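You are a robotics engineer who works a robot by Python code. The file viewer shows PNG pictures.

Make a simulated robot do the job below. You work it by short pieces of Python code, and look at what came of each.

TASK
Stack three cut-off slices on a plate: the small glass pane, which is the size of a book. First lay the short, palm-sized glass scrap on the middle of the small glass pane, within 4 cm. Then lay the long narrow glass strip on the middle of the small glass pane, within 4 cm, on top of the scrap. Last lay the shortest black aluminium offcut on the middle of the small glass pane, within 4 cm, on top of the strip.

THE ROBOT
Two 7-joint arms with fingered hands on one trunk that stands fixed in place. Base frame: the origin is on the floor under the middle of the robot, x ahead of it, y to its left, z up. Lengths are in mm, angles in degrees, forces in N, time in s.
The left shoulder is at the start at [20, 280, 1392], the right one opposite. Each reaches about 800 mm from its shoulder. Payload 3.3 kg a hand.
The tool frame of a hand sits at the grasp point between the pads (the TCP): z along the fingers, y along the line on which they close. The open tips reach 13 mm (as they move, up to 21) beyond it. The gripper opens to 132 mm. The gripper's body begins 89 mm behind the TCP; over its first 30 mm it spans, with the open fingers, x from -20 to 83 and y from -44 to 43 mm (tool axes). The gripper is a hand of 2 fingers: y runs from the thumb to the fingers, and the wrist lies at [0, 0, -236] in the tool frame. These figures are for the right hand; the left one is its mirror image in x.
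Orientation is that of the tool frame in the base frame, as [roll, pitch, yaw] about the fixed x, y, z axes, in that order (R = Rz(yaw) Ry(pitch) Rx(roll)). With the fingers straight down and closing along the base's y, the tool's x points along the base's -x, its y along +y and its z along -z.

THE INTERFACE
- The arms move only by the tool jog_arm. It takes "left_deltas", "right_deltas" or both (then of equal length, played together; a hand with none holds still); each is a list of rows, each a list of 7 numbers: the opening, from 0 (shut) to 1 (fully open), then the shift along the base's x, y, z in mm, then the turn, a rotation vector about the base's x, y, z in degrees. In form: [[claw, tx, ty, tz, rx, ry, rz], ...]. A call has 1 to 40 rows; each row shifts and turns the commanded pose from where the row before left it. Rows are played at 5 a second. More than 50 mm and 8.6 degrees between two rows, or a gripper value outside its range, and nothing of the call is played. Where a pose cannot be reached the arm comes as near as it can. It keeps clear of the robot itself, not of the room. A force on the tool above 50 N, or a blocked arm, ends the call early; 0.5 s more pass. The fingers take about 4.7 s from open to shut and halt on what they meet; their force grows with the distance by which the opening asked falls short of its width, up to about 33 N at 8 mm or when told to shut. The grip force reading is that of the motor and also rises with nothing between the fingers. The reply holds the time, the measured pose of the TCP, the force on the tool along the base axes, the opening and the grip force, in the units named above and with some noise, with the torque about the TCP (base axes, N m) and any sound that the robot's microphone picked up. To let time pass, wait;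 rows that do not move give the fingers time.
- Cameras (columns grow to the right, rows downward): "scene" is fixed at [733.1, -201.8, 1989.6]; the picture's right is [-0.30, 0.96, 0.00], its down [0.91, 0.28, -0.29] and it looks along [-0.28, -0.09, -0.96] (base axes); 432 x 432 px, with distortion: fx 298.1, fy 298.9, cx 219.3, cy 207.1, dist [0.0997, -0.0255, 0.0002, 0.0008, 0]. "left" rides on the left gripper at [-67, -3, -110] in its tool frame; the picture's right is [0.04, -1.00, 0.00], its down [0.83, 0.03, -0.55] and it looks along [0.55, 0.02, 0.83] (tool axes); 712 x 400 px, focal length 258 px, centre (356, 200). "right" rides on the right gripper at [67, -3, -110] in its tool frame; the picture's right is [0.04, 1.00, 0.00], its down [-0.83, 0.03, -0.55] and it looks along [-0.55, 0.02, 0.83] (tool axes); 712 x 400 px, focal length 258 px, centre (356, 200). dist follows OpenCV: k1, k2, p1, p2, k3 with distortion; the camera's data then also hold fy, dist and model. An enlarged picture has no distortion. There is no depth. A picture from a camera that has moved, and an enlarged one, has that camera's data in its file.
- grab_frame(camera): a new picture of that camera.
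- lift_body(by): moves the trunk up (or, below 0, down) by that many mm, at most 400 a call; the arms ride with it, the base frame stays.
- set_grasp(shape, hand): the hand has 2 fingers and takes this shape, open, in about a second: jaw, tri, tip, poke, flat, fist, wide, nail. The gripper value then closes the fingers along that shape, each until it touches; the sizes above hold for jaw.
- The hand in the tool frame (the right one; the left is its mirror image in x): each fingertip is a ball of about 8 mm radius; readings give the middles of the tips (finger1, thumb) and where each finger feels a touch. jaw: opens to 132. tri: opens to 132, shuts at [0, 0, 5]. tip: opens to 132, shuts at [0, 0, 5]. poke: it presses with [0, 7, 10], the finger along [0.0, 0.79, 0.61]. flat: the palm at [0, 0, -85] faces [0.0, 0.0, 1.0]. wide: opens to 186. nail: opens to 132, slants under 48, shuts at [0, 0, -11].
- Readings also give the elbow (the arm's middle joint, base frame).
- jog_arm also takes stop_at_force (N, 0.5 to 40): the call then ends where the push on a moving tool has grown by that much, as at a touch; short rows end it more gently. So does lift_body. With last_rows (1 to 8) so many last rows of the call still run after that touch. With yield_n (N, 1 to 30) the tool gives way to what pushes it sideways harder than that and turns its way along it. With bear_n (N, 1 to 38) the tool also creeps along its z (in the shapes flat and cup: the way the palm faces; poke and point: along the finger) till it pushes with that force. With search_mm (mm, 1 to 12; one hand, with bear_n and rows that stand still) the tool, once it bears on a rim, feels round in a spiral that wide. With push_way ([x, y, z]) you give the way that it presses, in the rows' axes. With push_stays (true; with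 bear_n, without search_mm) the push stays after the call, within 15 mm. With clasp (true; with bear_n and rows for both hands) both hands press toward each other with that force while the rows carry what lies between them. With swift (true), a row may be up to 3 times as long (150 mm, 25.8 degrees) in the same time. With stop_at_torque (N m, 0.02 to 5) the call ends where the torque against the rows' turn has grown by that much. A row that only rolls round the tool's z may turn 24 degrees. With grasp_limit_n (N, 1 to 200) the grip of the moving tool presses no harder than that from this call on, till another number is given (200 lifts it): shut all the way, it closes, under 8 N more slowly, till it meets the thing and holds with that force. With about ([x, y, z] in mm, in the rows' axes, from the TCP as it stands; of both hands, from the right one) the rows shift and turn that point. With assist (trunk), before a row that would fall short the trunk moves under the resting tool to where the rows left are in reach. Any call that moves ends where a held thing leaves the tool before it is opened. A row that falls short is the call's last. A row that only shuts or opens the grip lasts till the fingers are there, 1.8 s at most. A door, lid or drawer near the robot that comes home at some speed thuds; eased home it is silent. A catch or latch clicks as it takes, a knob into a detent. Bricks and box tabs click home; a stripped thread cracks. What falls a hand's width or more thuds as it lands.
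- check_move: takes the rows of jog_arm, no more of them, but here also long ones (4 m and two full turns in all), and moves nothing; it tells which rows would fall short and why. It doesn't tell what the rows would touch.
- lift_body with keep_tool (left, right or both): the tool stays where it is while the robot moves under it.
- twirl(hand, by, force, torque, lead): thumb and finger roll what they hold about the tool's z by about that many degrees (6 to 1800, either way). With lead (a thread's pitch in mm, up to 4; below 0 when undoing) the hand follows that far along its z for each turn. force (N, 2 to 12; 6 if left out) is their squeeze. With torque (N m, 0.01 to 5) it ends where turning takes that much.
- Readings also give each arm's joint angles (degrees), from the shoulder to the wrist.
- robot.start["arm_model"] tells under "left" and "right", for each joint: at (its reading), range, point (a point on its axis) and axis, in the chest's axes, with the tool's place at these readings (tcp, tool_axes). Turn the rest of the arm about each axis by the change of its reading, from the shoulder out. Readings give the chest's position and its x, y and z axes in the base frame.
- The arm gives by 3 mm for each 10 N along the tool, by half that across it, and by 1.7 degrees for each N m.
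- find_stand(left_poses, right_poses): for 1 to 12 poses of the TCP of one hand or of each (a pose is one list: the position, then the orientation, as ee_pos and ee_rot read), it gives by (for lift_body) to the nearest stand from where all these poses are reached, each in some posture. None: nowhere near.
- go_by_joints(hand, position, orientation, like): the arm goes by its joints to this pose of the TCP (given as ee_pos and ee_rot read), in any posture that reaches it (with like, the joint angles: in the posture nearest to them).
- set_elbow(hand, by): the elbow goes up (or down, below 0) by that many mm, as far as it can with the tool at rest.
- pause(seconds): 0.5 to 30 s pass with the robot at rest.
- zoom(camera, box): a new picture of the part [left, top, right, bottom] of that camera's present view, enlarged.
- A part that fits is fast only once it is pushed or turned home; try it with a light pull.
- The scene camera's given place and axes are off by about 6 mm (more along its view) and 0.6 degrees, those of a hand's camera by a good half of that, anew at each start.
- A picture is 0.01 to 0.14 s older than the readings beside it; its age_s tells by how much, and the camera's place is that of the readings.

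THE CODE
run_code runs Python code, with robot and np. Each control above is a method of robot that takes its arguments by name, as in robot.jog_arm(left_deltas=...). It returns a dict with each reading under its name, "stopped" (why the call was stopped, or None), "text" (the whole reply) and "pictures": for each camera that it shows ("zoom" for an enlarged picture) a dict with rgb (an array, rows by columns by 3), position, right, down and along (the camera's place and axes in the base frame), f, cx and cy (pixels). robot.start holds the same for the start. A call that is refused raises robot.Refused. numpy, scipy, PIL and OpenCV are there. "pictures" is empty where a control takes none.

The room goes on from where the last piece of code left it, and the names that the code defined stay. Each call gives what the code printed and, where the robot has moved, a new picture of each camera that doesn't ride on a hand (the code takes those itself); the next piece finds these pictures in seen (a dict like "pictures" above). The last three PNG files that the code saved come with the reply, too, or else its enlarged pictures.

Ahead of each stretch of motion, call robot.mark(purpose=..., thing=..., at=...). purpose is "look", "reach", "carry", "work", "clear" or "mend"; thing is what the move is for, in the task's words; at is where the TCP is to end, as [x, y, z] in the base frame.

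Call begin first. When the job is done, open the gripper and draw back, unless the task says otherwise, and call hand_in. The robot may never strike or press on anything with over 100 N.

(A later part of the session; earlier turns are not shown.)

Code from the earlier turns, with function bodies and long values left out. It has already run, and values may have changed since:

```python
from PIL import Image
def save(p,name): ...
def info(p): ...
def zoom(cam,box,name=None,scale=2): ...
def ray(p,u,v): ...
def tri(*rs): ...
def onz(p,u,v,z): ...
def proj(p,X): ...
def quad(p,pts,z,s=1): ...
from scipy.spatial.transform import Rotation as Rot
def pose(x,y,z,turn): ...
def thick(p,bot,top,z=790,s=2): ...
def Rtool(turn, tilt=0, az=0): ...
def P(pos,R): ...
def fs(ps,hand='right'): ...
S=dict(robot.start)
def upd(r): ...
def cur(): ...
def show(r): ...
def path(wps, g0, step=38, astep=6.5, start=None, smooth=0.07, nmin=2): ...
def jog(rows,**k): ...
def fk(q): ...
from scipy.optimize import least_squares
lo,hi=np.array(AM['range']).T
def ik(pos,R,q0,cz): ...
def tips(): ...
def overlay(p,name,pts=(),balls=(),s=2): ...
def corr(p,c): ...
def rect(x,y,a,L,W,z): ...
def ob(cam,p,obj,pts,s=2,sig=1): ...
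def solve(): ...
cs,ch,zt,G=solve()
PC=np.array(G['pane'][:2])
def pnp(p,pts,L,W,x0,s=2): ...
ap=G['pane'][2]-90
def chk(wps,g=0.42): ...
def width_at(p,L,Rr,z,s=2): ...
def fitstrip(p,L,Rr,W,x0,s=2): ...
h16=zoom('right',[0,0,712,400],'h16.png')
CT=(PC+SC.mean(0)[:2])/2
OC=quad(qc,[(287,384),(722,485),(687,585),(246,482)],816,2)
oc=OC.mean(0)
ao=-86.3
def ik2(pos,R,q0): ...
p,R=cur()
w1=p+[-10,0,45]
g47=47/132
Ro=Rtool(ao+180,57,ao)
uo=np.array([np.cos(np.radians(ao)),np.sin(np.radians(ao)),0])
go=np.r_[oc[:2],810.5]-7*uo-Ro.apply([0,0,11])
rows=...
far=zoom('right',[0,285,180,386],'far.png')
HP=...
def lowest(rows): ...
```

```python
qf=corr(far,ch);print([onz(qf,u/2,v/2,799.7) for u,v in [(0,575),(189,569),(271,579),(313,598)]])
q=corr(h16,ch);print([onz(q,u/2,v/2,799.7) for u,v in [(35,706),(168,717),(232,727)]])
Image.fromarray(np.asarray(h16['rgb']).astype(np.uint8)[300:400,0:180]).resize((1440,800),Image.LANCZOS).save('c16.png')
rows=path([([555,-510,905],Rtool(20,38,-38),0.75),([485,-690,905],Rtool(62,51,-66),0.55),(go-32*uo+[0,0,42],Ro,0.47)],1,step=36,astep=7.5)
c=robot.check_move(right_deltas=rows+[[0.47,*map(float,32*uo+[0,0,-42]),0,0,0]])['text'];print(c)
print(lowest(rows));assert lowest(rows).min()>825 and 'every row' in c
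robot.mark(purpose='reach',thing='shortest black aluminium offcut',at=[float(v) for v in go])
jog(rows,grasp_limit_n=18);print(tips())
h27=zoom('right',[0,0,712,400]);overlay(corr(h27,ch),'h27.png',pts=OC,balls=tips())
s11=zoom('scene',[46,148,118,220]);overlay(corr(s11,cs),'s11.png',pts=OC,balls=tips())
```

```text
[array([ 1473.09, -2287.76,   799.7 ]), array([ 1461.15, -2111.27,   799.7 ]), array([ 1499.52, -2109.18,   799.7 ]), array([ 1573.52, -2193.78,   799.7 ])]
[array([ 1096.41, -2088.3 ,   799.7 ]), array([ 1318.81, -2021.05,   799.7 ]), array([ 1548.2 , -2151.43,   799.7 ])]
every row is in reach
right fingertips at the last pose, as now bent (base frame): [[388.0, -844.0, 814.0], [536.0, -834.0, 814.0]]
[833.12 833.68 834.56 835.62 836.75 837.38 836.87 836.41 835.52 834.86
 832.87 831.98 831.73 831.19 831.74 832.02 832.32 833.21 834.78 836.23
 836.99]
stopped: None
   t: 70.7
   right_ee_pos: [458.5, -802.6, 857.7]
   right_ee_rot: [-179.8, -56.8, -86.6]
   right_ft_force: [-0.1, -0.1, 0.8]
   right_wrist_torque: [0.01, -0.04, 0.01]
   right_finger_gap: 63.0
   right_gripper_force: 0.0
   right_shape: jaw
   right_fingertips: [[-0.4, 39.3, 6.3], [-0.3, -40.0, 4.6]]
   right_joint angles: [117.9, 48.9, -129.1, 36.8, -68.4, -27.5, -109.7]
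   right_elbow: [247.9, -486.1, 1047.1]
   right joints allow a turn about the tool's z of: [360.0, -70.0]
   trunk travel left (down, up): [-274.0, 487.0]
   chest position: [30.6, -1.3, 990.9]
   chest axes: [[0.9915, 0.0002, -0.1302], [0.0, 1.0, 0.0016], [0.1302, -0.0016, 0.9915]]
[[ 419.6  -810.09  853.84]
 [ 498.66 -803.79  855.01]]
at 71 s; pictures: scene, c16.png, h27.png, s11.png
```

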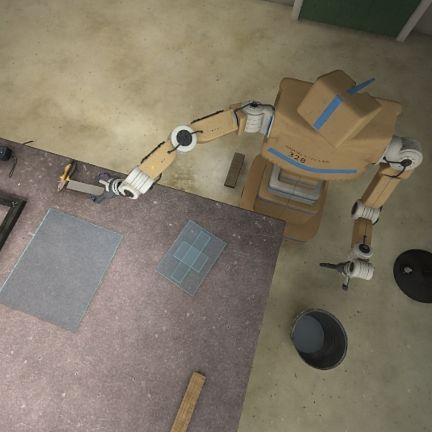

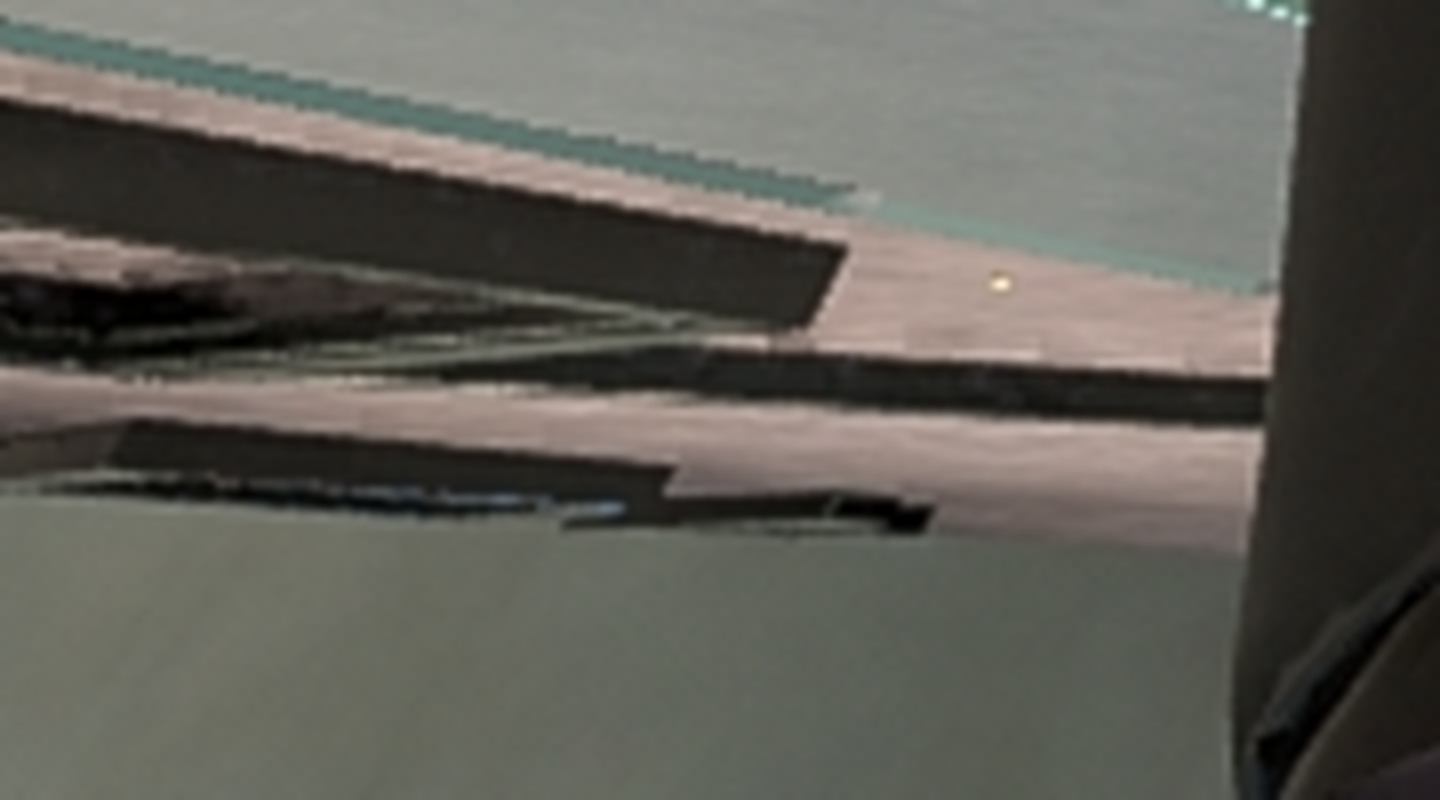

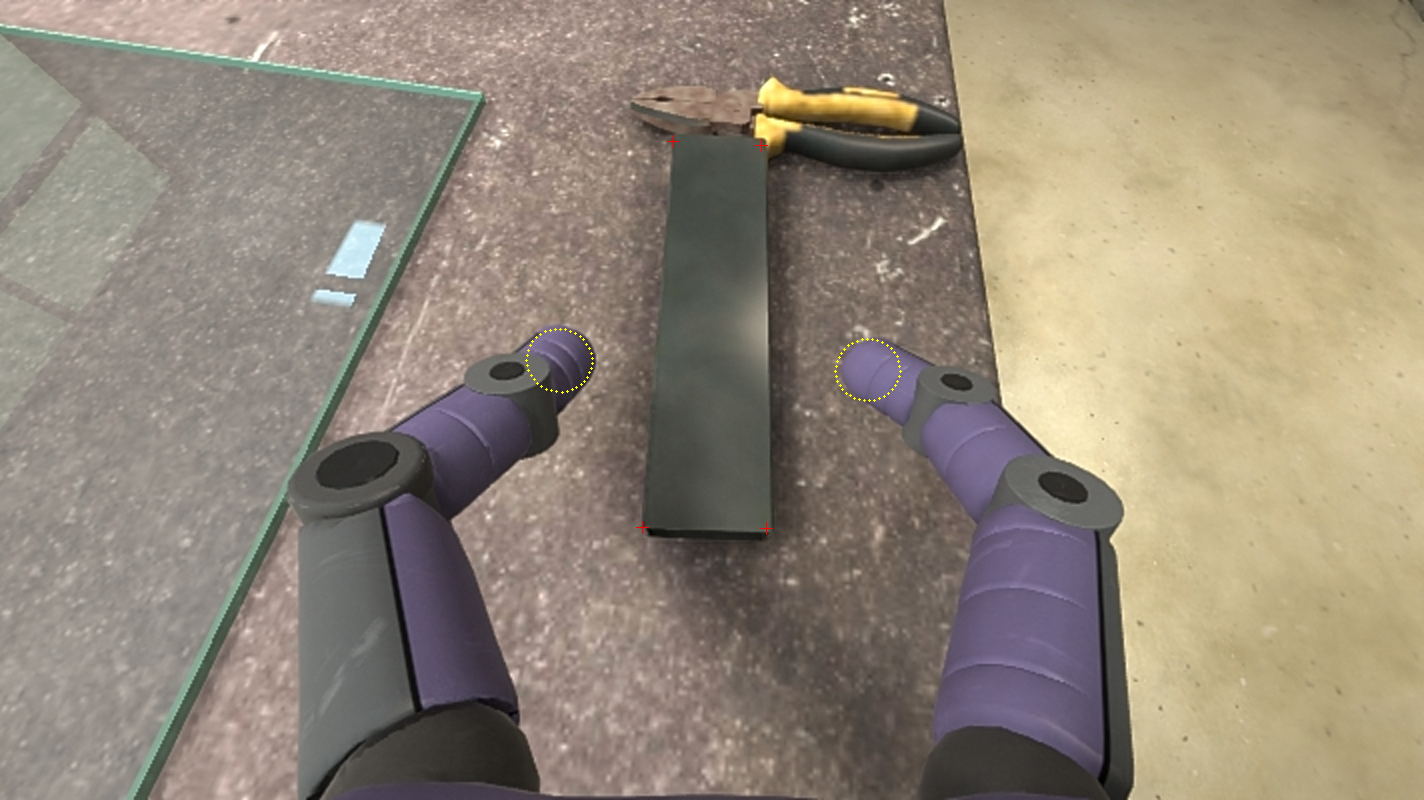

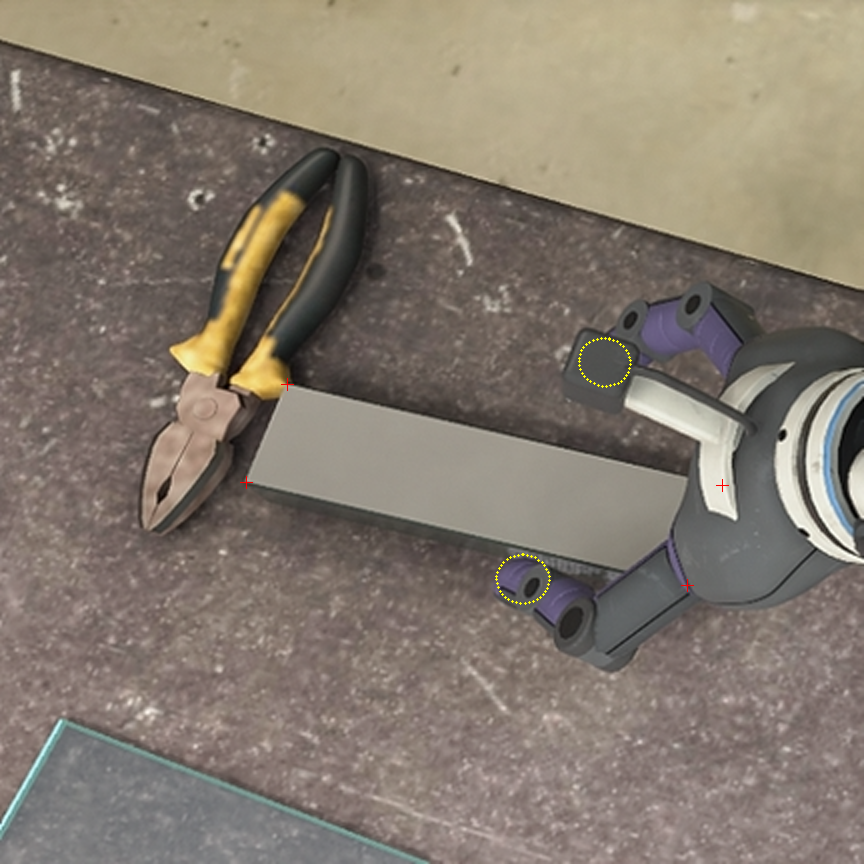

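```python
best=None
for tilt,dy in [(58,0),(58,3),(59,3),(59,6),(59,9),(59,12)]:
    Rt=Rtool(ao+180,tilt,ao);gt=np.r_[oc[:2],810.5]-dy*uo-Rt.apply([0,0,5.5])+[-1,0,0]
    c=chk([(gt+2*uo+[0,0,12],Rt),(gt+2*uo,Rt)]);print(tilt,dy,c[:110])
    if best is None and 'every row' in c: best=(Rt,gt,tilt,dy)
Ro,go,tilt,dy=best
robot.mark(purpose='reach',thing='shortest black aluminium offcut',at=[float(v) for v in go])
jog(path([(go-7*uo+[0,0,16],Ro,0.44),(go,Ro,0.42)],0.47,step=12,smooth=0.1));print(tips(),go)
h28=zoom('right',[120,40,592,306]);overlay(corr(h28,ch),'h28.png',pts=OC,balls=tips())
```

```text
58 0 every row is in reach
58 3 every row is in reach
59 3 every row is in reach
59 6 every row is in reach
59 9 every row is in reach
59 12 every row is in reach
stopped: None
   t: 72.8
   right_ee_pos: [462.4, -849.5, 813.5]
   right_ee_rot: [-180.0, -57.9, -86.2]
   right_ft_force: [0.3, -0.7, 0.0]
   right_wrist_torque: [0.02, 0.06, -0.01]
   right_finger_gap: 56.5
   right_gripper_force: 0.1
   right_shape: jaw
   right_fingertips: [[0.6, 36.2, 5.4], [-1.0, -37.1, 4.4]]
   right_joint angles: [98.3, 46.7, -94.9, 9.8, -45.9, -36.8, -144.5]
   right_elbow: [266.5, -474.0, 991.8]
   right joints allow a turn about the tool's z of: [320.0, -20.0]
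   trunk travel left (down, up): [-274.0, 487.0]
   chest position: [30.6, -1.4, 990.8]
   chest axes: [[0.9915, 0.0002, -0.1303], [0.0, 1.0, 0.0017], [0.1303, -0.0017, 0.9915]]
[[ 426.6  -856.78  811.14]
 [ 499.63 -850.23  810.31]] [ 461.39 -846.92  813.41]
at 73 s; pictures: scene, h28.png
```

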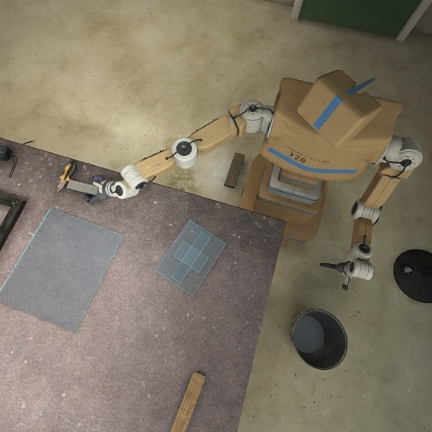

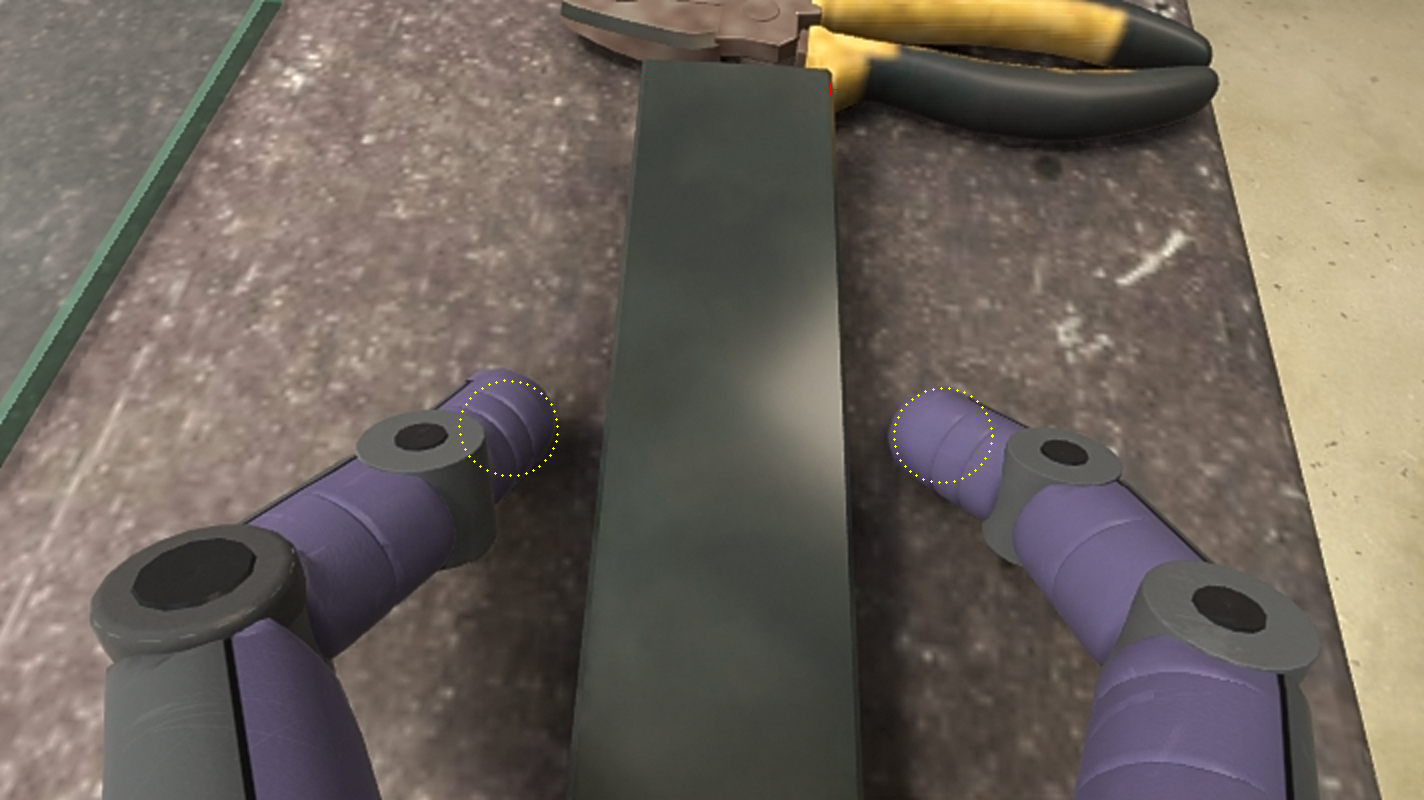

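```python
qq=corr(h28,ch);E=(onz(qq,641/2,60/2,816)+onz(qq,831/2,70/2,816))/2
offo=cur()[1].inv().apply(E-79.7*uo-cur()[0]);print('top centre in tool',offo)
jog([[0,0,0,0,0,0,0]]*3,grasp_limit_n=18);print(tips())
h29=zoom('right',[0,0,712,400],'h29.png')
assert 30<S['right_finger_gap']<41
Rf=Rtool(ap+180,58,ap);tf=np.r_[CT,828.5]-Rf.apply(offo)
robot.mark(purpose='carry',thing='shortest black aluminium offcut',at=[float(v) for v in tf])
p,R=cur()
jog(path([(p-5*uo+[-1,0,10],R,0),(p-30*uo+[0,0,45],R,0)],0,step=14,smooth=0.1))
h30=zoom('right',[0,0,712,400],'h30.png')
s12=zoom('scene',[150,215,235,300],'s12.png')
```

```text
top centre in tool [ 6.23 -0.82  5.22]
stopped: None
   t: 75.1
   right_ee_pos: [462.8, -847.9, 813.8]
   right_ee_rot: [-179.7, -57.9, -86.3]
   right_ft_force: [-0.1, 0.8, -0.6]
   right_mean force: [0.12, 0.1, -0.13]
   right_wrist_torque: [0.01, -0.01, 0.01]
   right_finger_gap: 33.9
   right_gripper_force: 17.8
   right_shape: jaw
   right_fingertips: [[-0.3, 25.0, 5.1], [-0.7, -23.8, 4.0]]
   right_touch: [[-0.3, 20.2, 5.0], [0.3, -19.6, 3.9]]
   right_joint angles: [99.0, 47.0, -98.0, 11.4, -47.8, -35.7, -141.3]
   right_elbow: [264.5, -474.1, 992.1]
   right joints allow a turn about the tool's z of: [320.0, -30.0]
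   trunk travel left (down, up): [-274.0, 487.0]
   chest position: [30.7, -1.5, 990.7]
   chest axes: [[0.9915, 0.0002, -0.1304], [0.0, 1.0, 0.0018], [0.1304, -0.0018, 0.9915]]
[[ 438.15 -853.77  810.77]
 [ 486.76 -849.27  811.15]]
stopped: None
   t: 77.5
   right_ee_pos: [460.6, -816.1, 859.0]
   right_ee_rot: [-179.9, -57.9, -86.1]
   right_ft_force: [-0.2, 0.1, -0.4]
   right_wrist_torque: [-0.04, 0.01, 0.01]
   right_finger_gap: 33.9
   right_gripper_force: 17.5
   right_shape: jaw
   right_fingertips: [[-0.3, 25.0, 5.1], [-0.7, -23.8, 4.0]]
   right_touch: [[0.1, 19.4, 4.7], [-0.1, -18.6, 4.0]]
   right_joint angles: [109.6, 54.5, -100.0, 33.9, -63.7, -46.7, -128.5]
   right_elbow: [235.3, -500.8, 1027.4]
   right joints allow a turn about the tool's z of: [360.0, -60.0]
   trunk travel left (down, up): [-274.0, 487.0]
   chest position: [31.2, 0.0, 990.9]
   chest axes: [[0.9914, 0.0002, -0.1308], [0.0, 1.0, 0.0019], [0.1308, -0.0018, 0.9914]]
at 77 s; pictures: scene, h29.png, h30.png, s12.png
```

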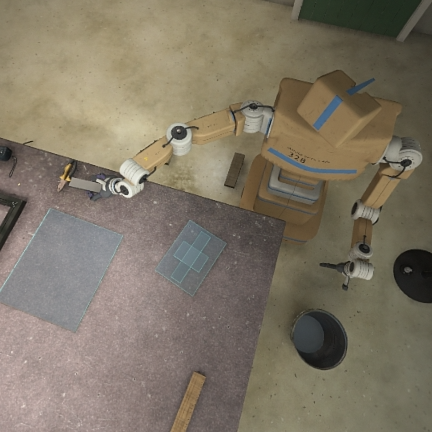

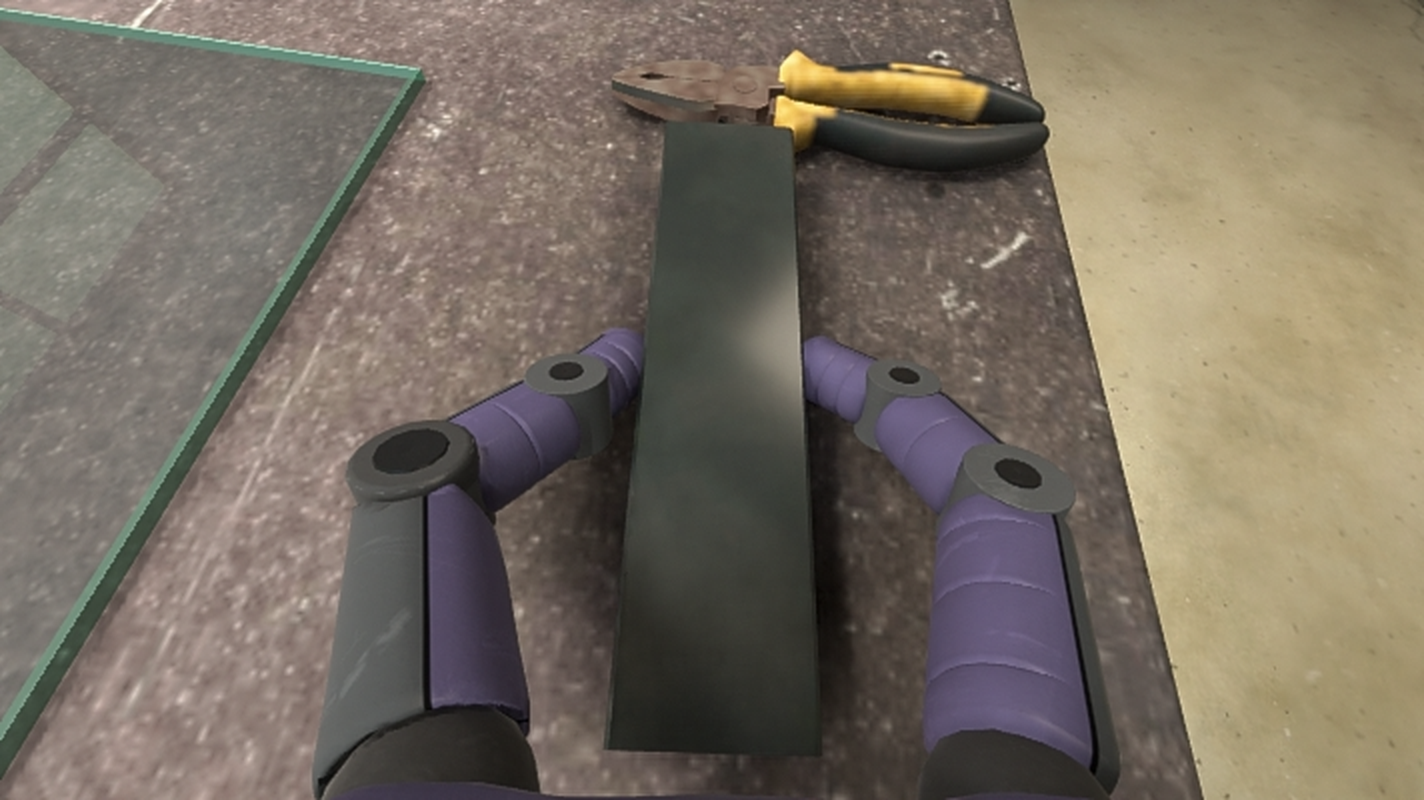

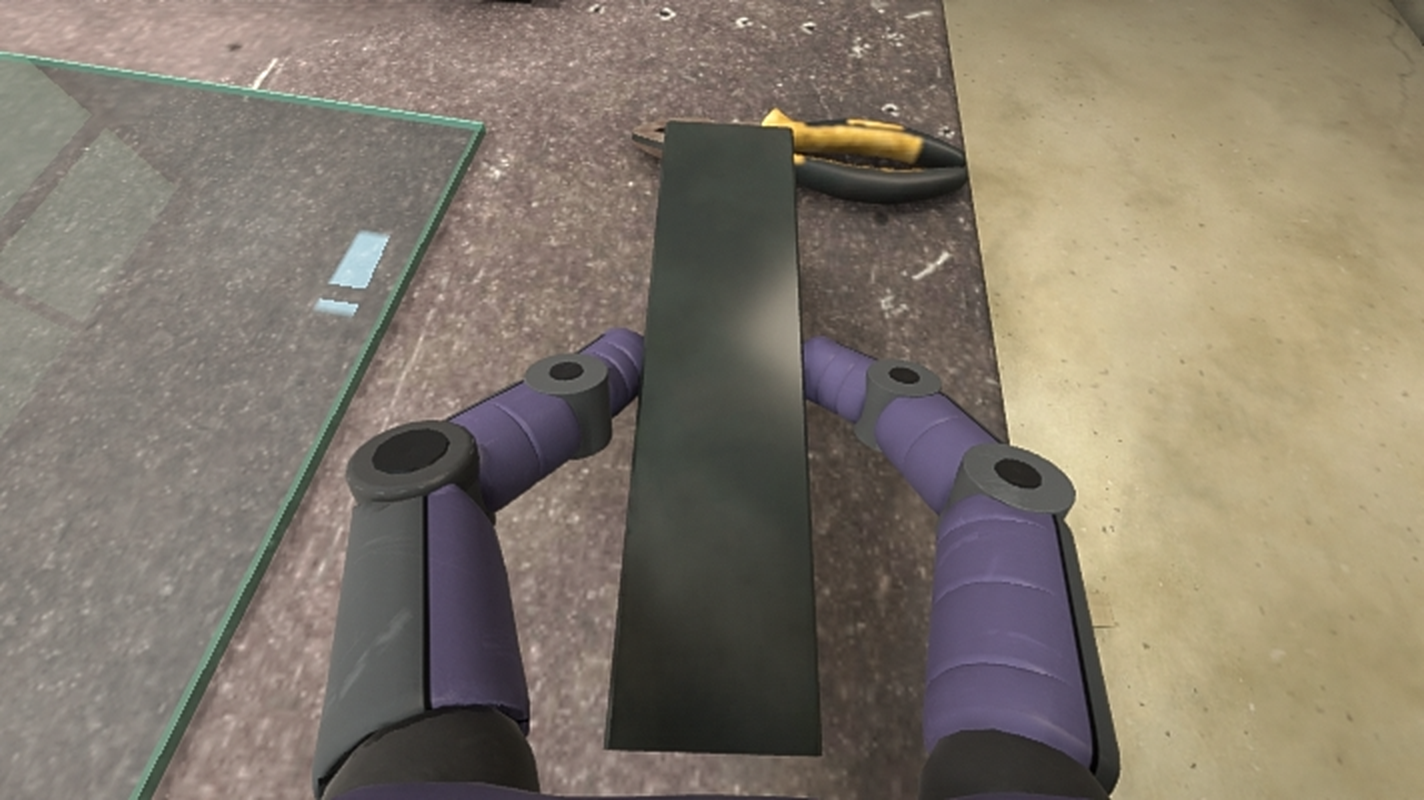

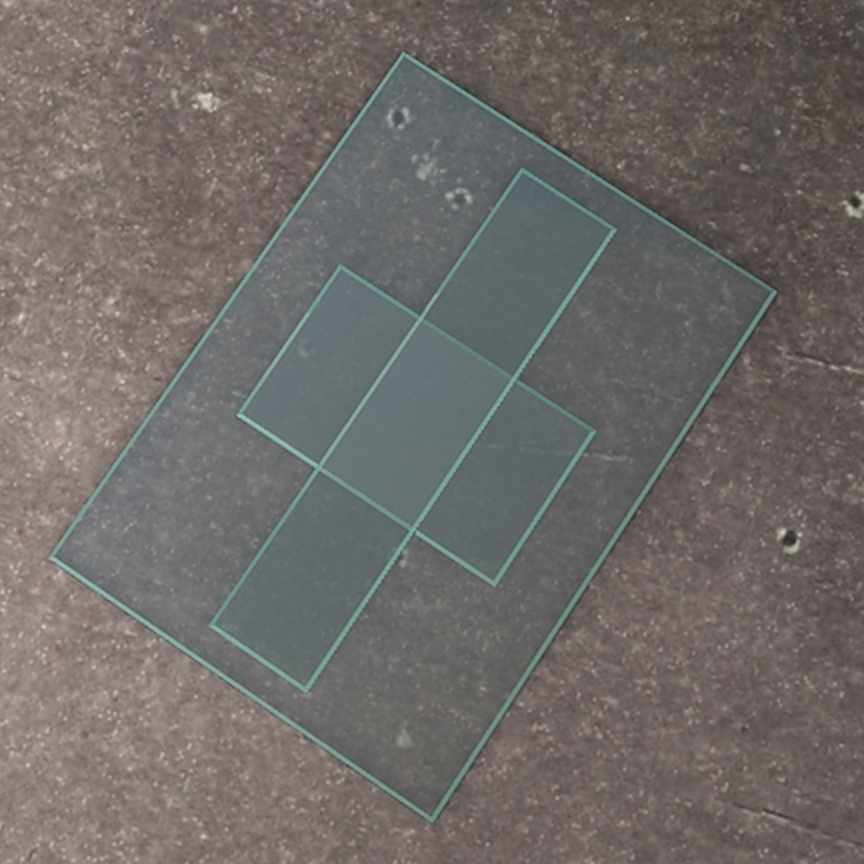

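```python
ST=quad(corr(s12,cs),[(521,168),(616,230),(306,692),(209,627)],812.3,2);stc=ST.mean(0)
d=ST[2]+ST[3]-ST[0]-ST[1];ast=np.degrees(np.arctan2(d[1],d[0]));print(ast)
p,R=cur()
x=pnp(h30,[(821,756),(793,127),(665,121),(605,748)],159.4,37.2,[460,-820,861,0,0,-86])
offo=R.inv().apply(x[:3]-p);print(offo)
offo=(offo+np.array([6.2,0.3,5.2]))/2
Rf=Rtool(ast+180,58,ast);tf=np.r_[stc[:2],0]-Rf.apply(offo);tf[2]=813.7+12.6;print(tf)
Rm=Rtool(-45+180,58,-45)
rows=path([([555,-560,875],Rm,0),(tf+[-2,-18,40],Rf,0),(tf+[0,0,14],Rf,0)],0,step=30,astep=5,smooth=0.04)
c=robot.check_move(right_deltas=rows+[[0,0,0,-16,0,0,0]])['text'];print(c,lowest(rows));assert 'every row' in c
jog(rows)
h31=zoom('right',[0,0,712,400]);overlay(corr(h31,ch),'h31.png',pts=ST)
s13=zoom('scene',[150,215,235,300]);overlay(corr(s13,cs),'s13.png',pts=rect(*stc[:2],ast,159.4,37.2,cur()[0][2]+2.3))
```

```text
[[ 496.85 -348.03  812.3 ]
 [ 509.48 -304.87  812.3 ]
 [ 710.54 -362.68  812.3 ]
 [ 698.84 -405.38  812.3 ]] 
 centre [ 603.93 -355.24  812.3 ] len [ 44.97 209.21  44.27 209.97] ang [  73.69  -16.04 -105.32  164.15]
-15.945429460009057
pnp [ 459.84 -819.62  865.88  179.42    0.55  -86.25] 1.401797326509893
[ 7.67  0.99 -0.73]
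[ 598.75 -353.09  826.3 ]
every row is in reach
right fingertips at the last pose, as now bent (base frame): [[596.0, -379.0, 822.0], [609.0, -332.0, 822.0]] [838.16 839.37 841.08 842.8  844.52 846.24 847.97 849.69 851.39 852.71
 852.63 851.49 850.18 848.86 847.54 845.65 838.12 825.97 819.  ]
stopped: None
   t: 82.2
   right_ee_pos: [597.8, -355.6, 841.0]
   right_ee_rot: [179.8, -58.0, -15.9]
   right_ft_force: [0.2, -0.5, -0.4]
   right_wrist_torque: [0.03, -0.02, 0.0]
   right_finger_gap: 33.7
   right_gripper_force: 18.3
   right_shape: jaw
   right_fingertips: [[-0.3, 25.0, 5.1], [-0.7, -23.8, 4.0]]
   right_touch: [[0.2, 20.0, 5.4], [0.2, -19.2, 4.0]]
   right_joint angles: [120.5, 43.3, -113.9, 109.1, -65.4, -43.9, -103.9]
   right_elbow: [260.8, -461.9, 1071.3]
   right joints allow a turn about the tool's z of: [290.0, -80.0]
   trunk travel left (down, up): [-274.0, 487.0]
   chest position: [31.4, -2.1, 992.2]
   chest axes: [[0.9915, 0.0001, -0.1297], [0.0, 1.0, 0.0008], [0.1297, -0.0007, 0.9915]]
at 82 s; pictures: scene, h31.png, s13.png
```

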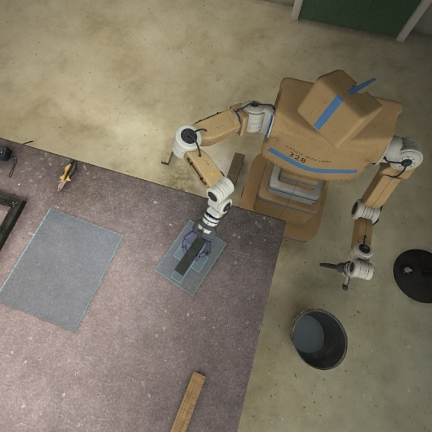

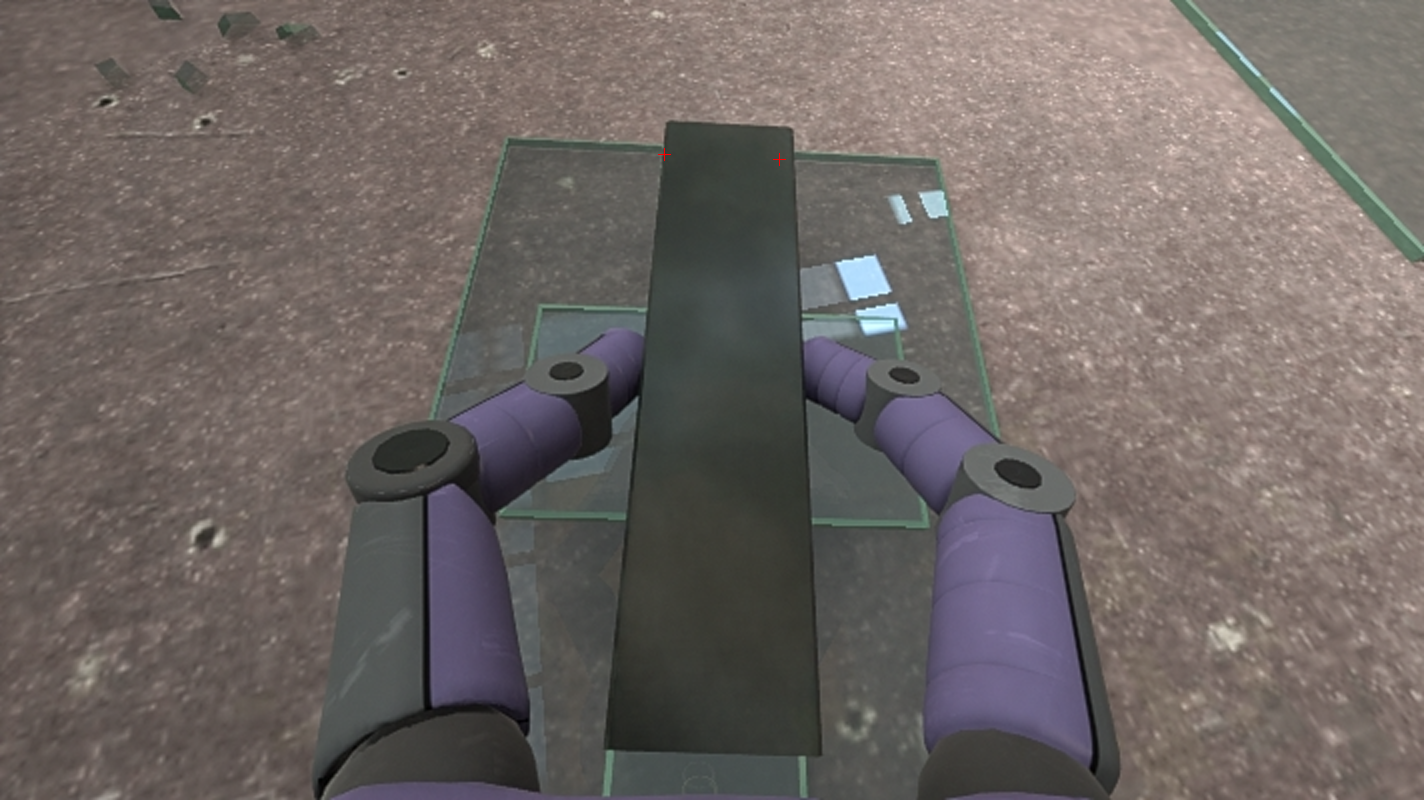

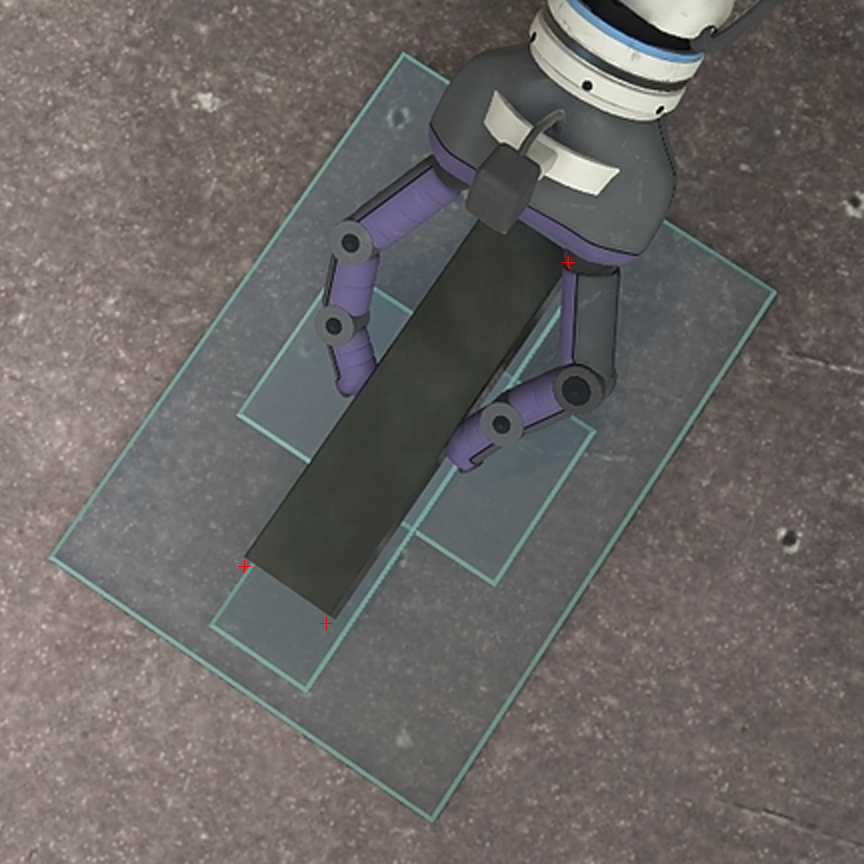

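```python
us=np.array([np.cos(np.radians(ast)),np.sin(np.radians(ast)),0]);vs=np.array([-us[1],us[0],0])
q=corr(s13,cs);E=(onz(q,245/2,558/2,844)+onz(q,332/2,617/2,844))/2-79.7*us
print((stc-E)@us,(stc-E)@vs)
d=3.0*us+1.0*vs
jog([[0,d[0]/3,d[1]/3,-3.5,0,0,0]]*3+[[0,0,0,-1.5,0,0,0]]+[[0,0,0,-1,0,0,0]]*7,stop_at_force=3)
h32=zoom('right',[0,0,712,400],'h32.png')
s14=zoom('scene',[150,215,235,300],'s14.png')
```

```text
2.8453590044636643 0.5083405237380105
stopped: stopped in row 8 (right hand): the force on the tool changed by as much as was asked; the commanded pose now lies on the row's line, as far along as the tool got
   t: 84.3
   right_ee_pos: [601.6, -354.2, 828.8]
   right_ee_rot: [179.8, -58.0, -15.9]
   right_ft_force: [-0.4, 0.0, 0.6]
   right_wrist_torque: [0.02, -0.01, -0.01]
   right_finger_gap: 33.7
   right_gripper_force: 17.7
   right_shape: jaw
   right_fingertips: [[-0.3, 25.0, 5.1], [-0.7, -23.8, 4.0]]
   right_touch: [[0.2, 19.5, 5.3], [0.0, -19.6, 3.3]]
   right_joint angles: [118.6, 43.0, -114.4, 108.0, -63.1, -45.3, -105.3]
   right_elbow: [265.5, -460.2, 1064.8]
   right joints allow a turn about the tool's z of: [290.0, -80.0]
   trunk travel left (down, up): [-275.0, 486.0]
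   chest position: [31.3, -2.0, 992.2]
   chest axes: [[0.9916, 0.0001, -0.1296], [0.0, 1.0, 0.0006], [0.1296, -0.0006, 0.9916]]
   stopped in row 8 (right hand): the force on the tool changed by as much as was asked; the commanded pose now lies on the row's line, as far along as the tool got
at 84 s; pictures: scene, h32.png, s14.png
```

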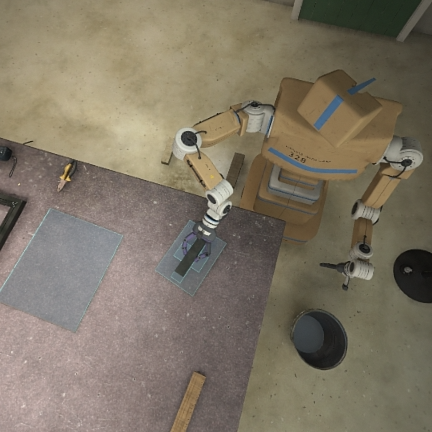

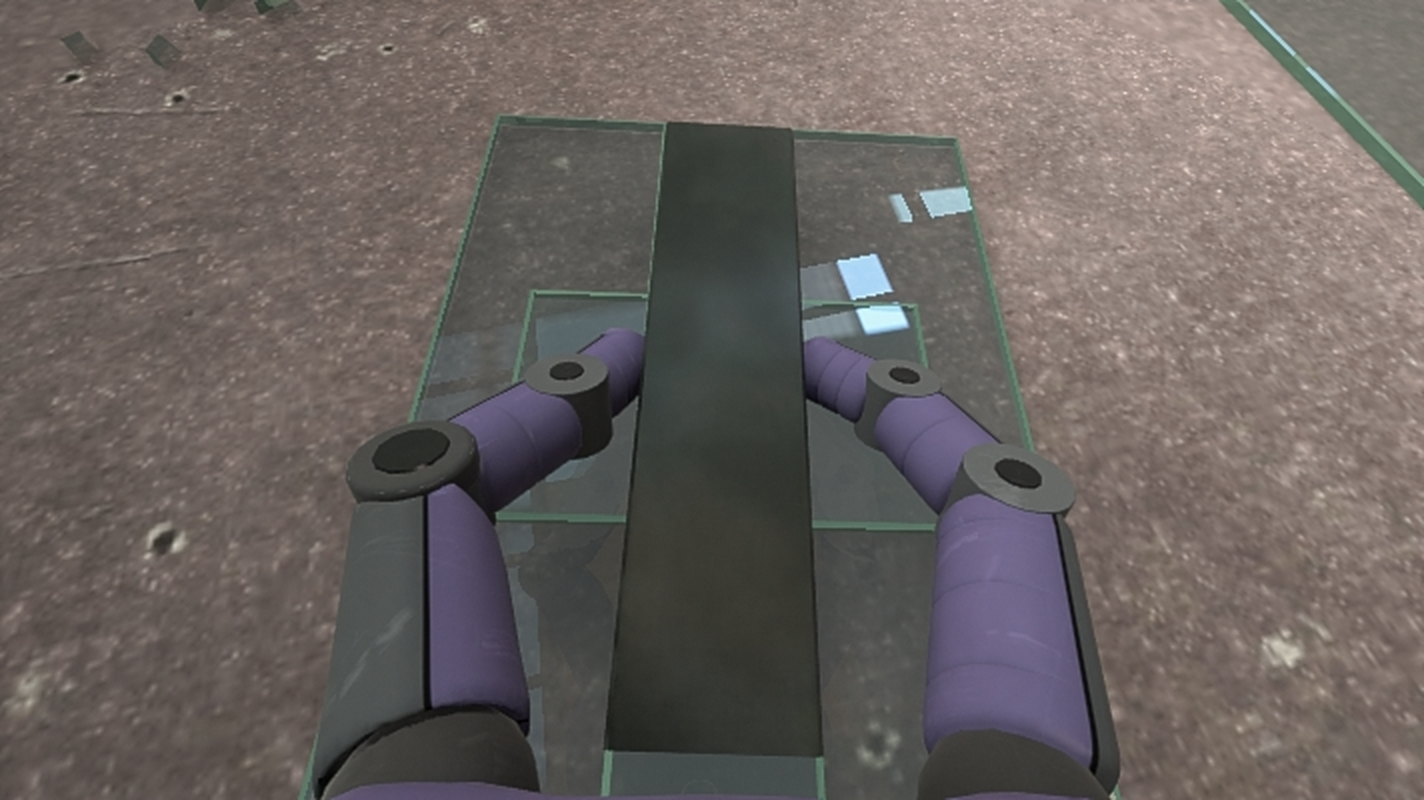

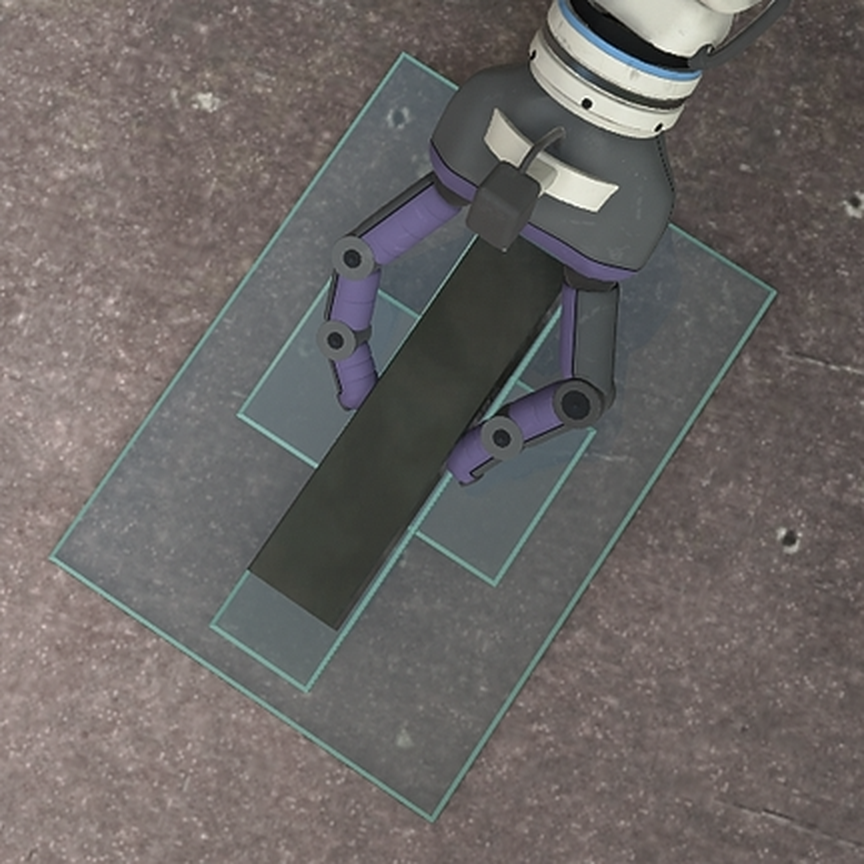

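```python
p,R=cur();end=p-70*us+[0,0,130]
rows=[[0.42,0,0,0,0,0,0]]+path([(p-4*us+[0,0,28],R,0.62),(end,R,1)],0.42,step=17,smooth=0.08)
c=robot.check_move(right_deltas=rows)['text'];print(c);assert 'every row' in c
robot.mark(purpose='clear',thing='shortest black aluminium offcut',at=[float(v) for v in end])
jog(rows)
h33=zoom('right',[180,20,532,218],'h33.png')
s15=zoom('scene',[150,215,235,300],'s15.png')
s16=zoom('scene',[0,120,150,270],'s16.png')
```

```text
every row is in reach
right fingertips at the last pose, as now bent (base frame): [[532.0, -360.0, 955.0], [545.0, -313.0, 956.0]]
stopped: None
   t: 87.9
   right_ee_pos: [535.1, -334.2, 957.7]
   right_ee_rot: [179.8, -58.0, -15.8]
   right_ft_force: [0.3, -0.6, 0.2]
   right_wrist_torque: [-0.02, 0.01, 0.0]
   right_finger_gap: 131.9
   right_gripper_force: 0.2
   right_shape: jaw
   right_fingertips: [[0.3, 74.1, 6.1], [0.4, -74.6, 5.6]]
   right_joint angles: [150.2, 37.3, -122.0, 122.9, -76.3, -22.3, -84.8]
   right_elbow: [205.8, -438.8, 1179.3]
   right joints allow a turn about the tool's z of: [260.0, -90.0]
   trunk travel left (down, up): [-275.0, 486.0]
   chest position: [30.1, -1.8, 993.3]
   chest axes: [[0.9917, 0.0001, -0.1287], [0.0, 1.0, 0.0005], [0.1287, -0.0005, 0.9917]]
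at 88 s; pictures: scene, h33.png, s15.png, s16.png
```

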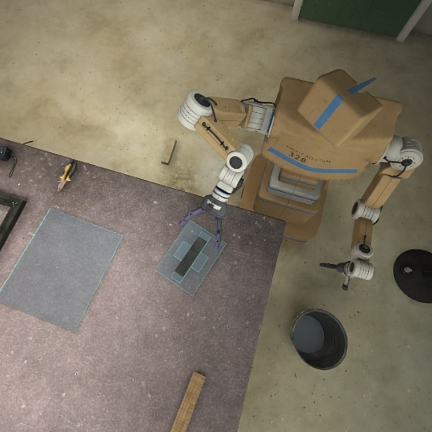

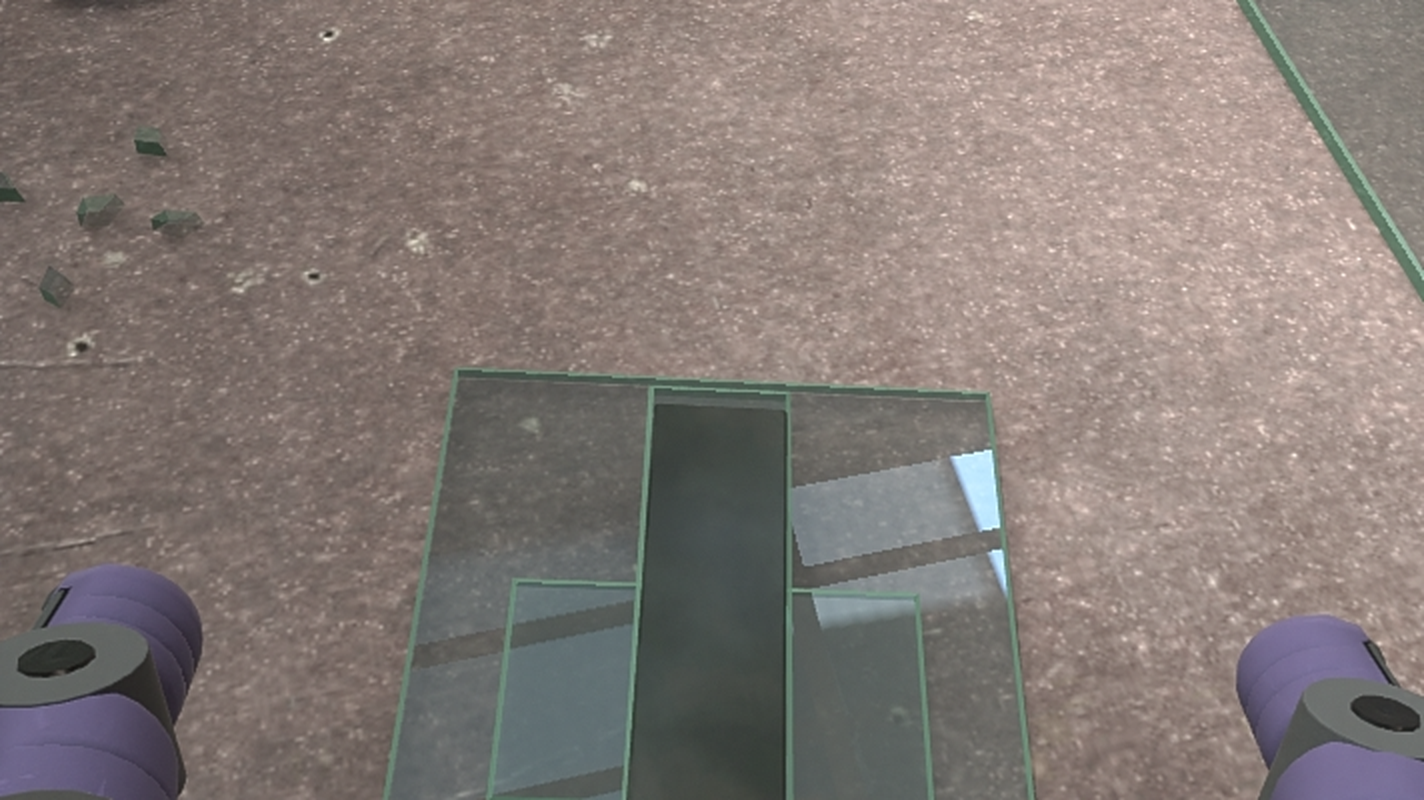

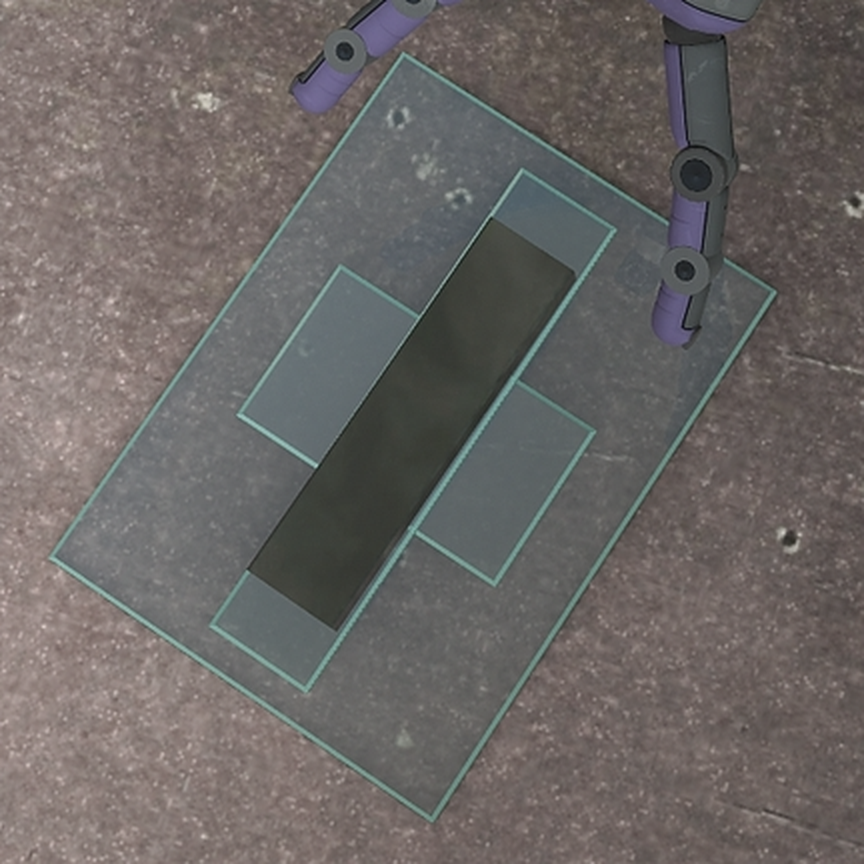

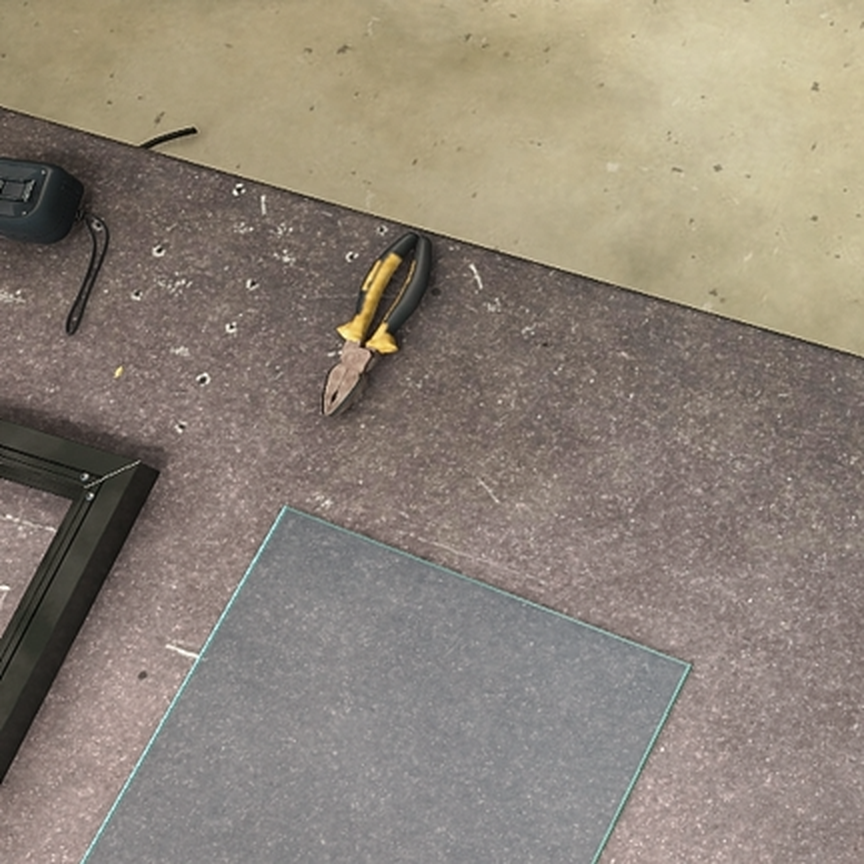

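```python
q=corr(s15,cs)
def cen(pts,z): return np.mean([onz(q,u/2,v/2,z) for u,v in pts],0)[:2]
pc=cen([(404,52),(777,293),(433,822),(50,558)],804);print('pane',pc,'moved',np.linalg.norm(pc-PC))
for n,pts,z in [('scrap',[(340,265),(596,432),(495,586),(237,415)],808.5),('strip',[(521,168),(616,230),(306,692),(209,627)],813),('offcut',[(492,217),(572,269),(333,628),(247,570)],829.5)]:
    print(n,round(np.linalg.norm(cen(pts,z)-pc),1))
```

```text
pane [ 602.56 -355.78] moved 0.6799919954190499
scrap 0.7
strip 1.6
offcut 1.6
at 88 s; pictures: none, as the robot has not moved
```

Request:
hand_in()

```text
Handed in.
```

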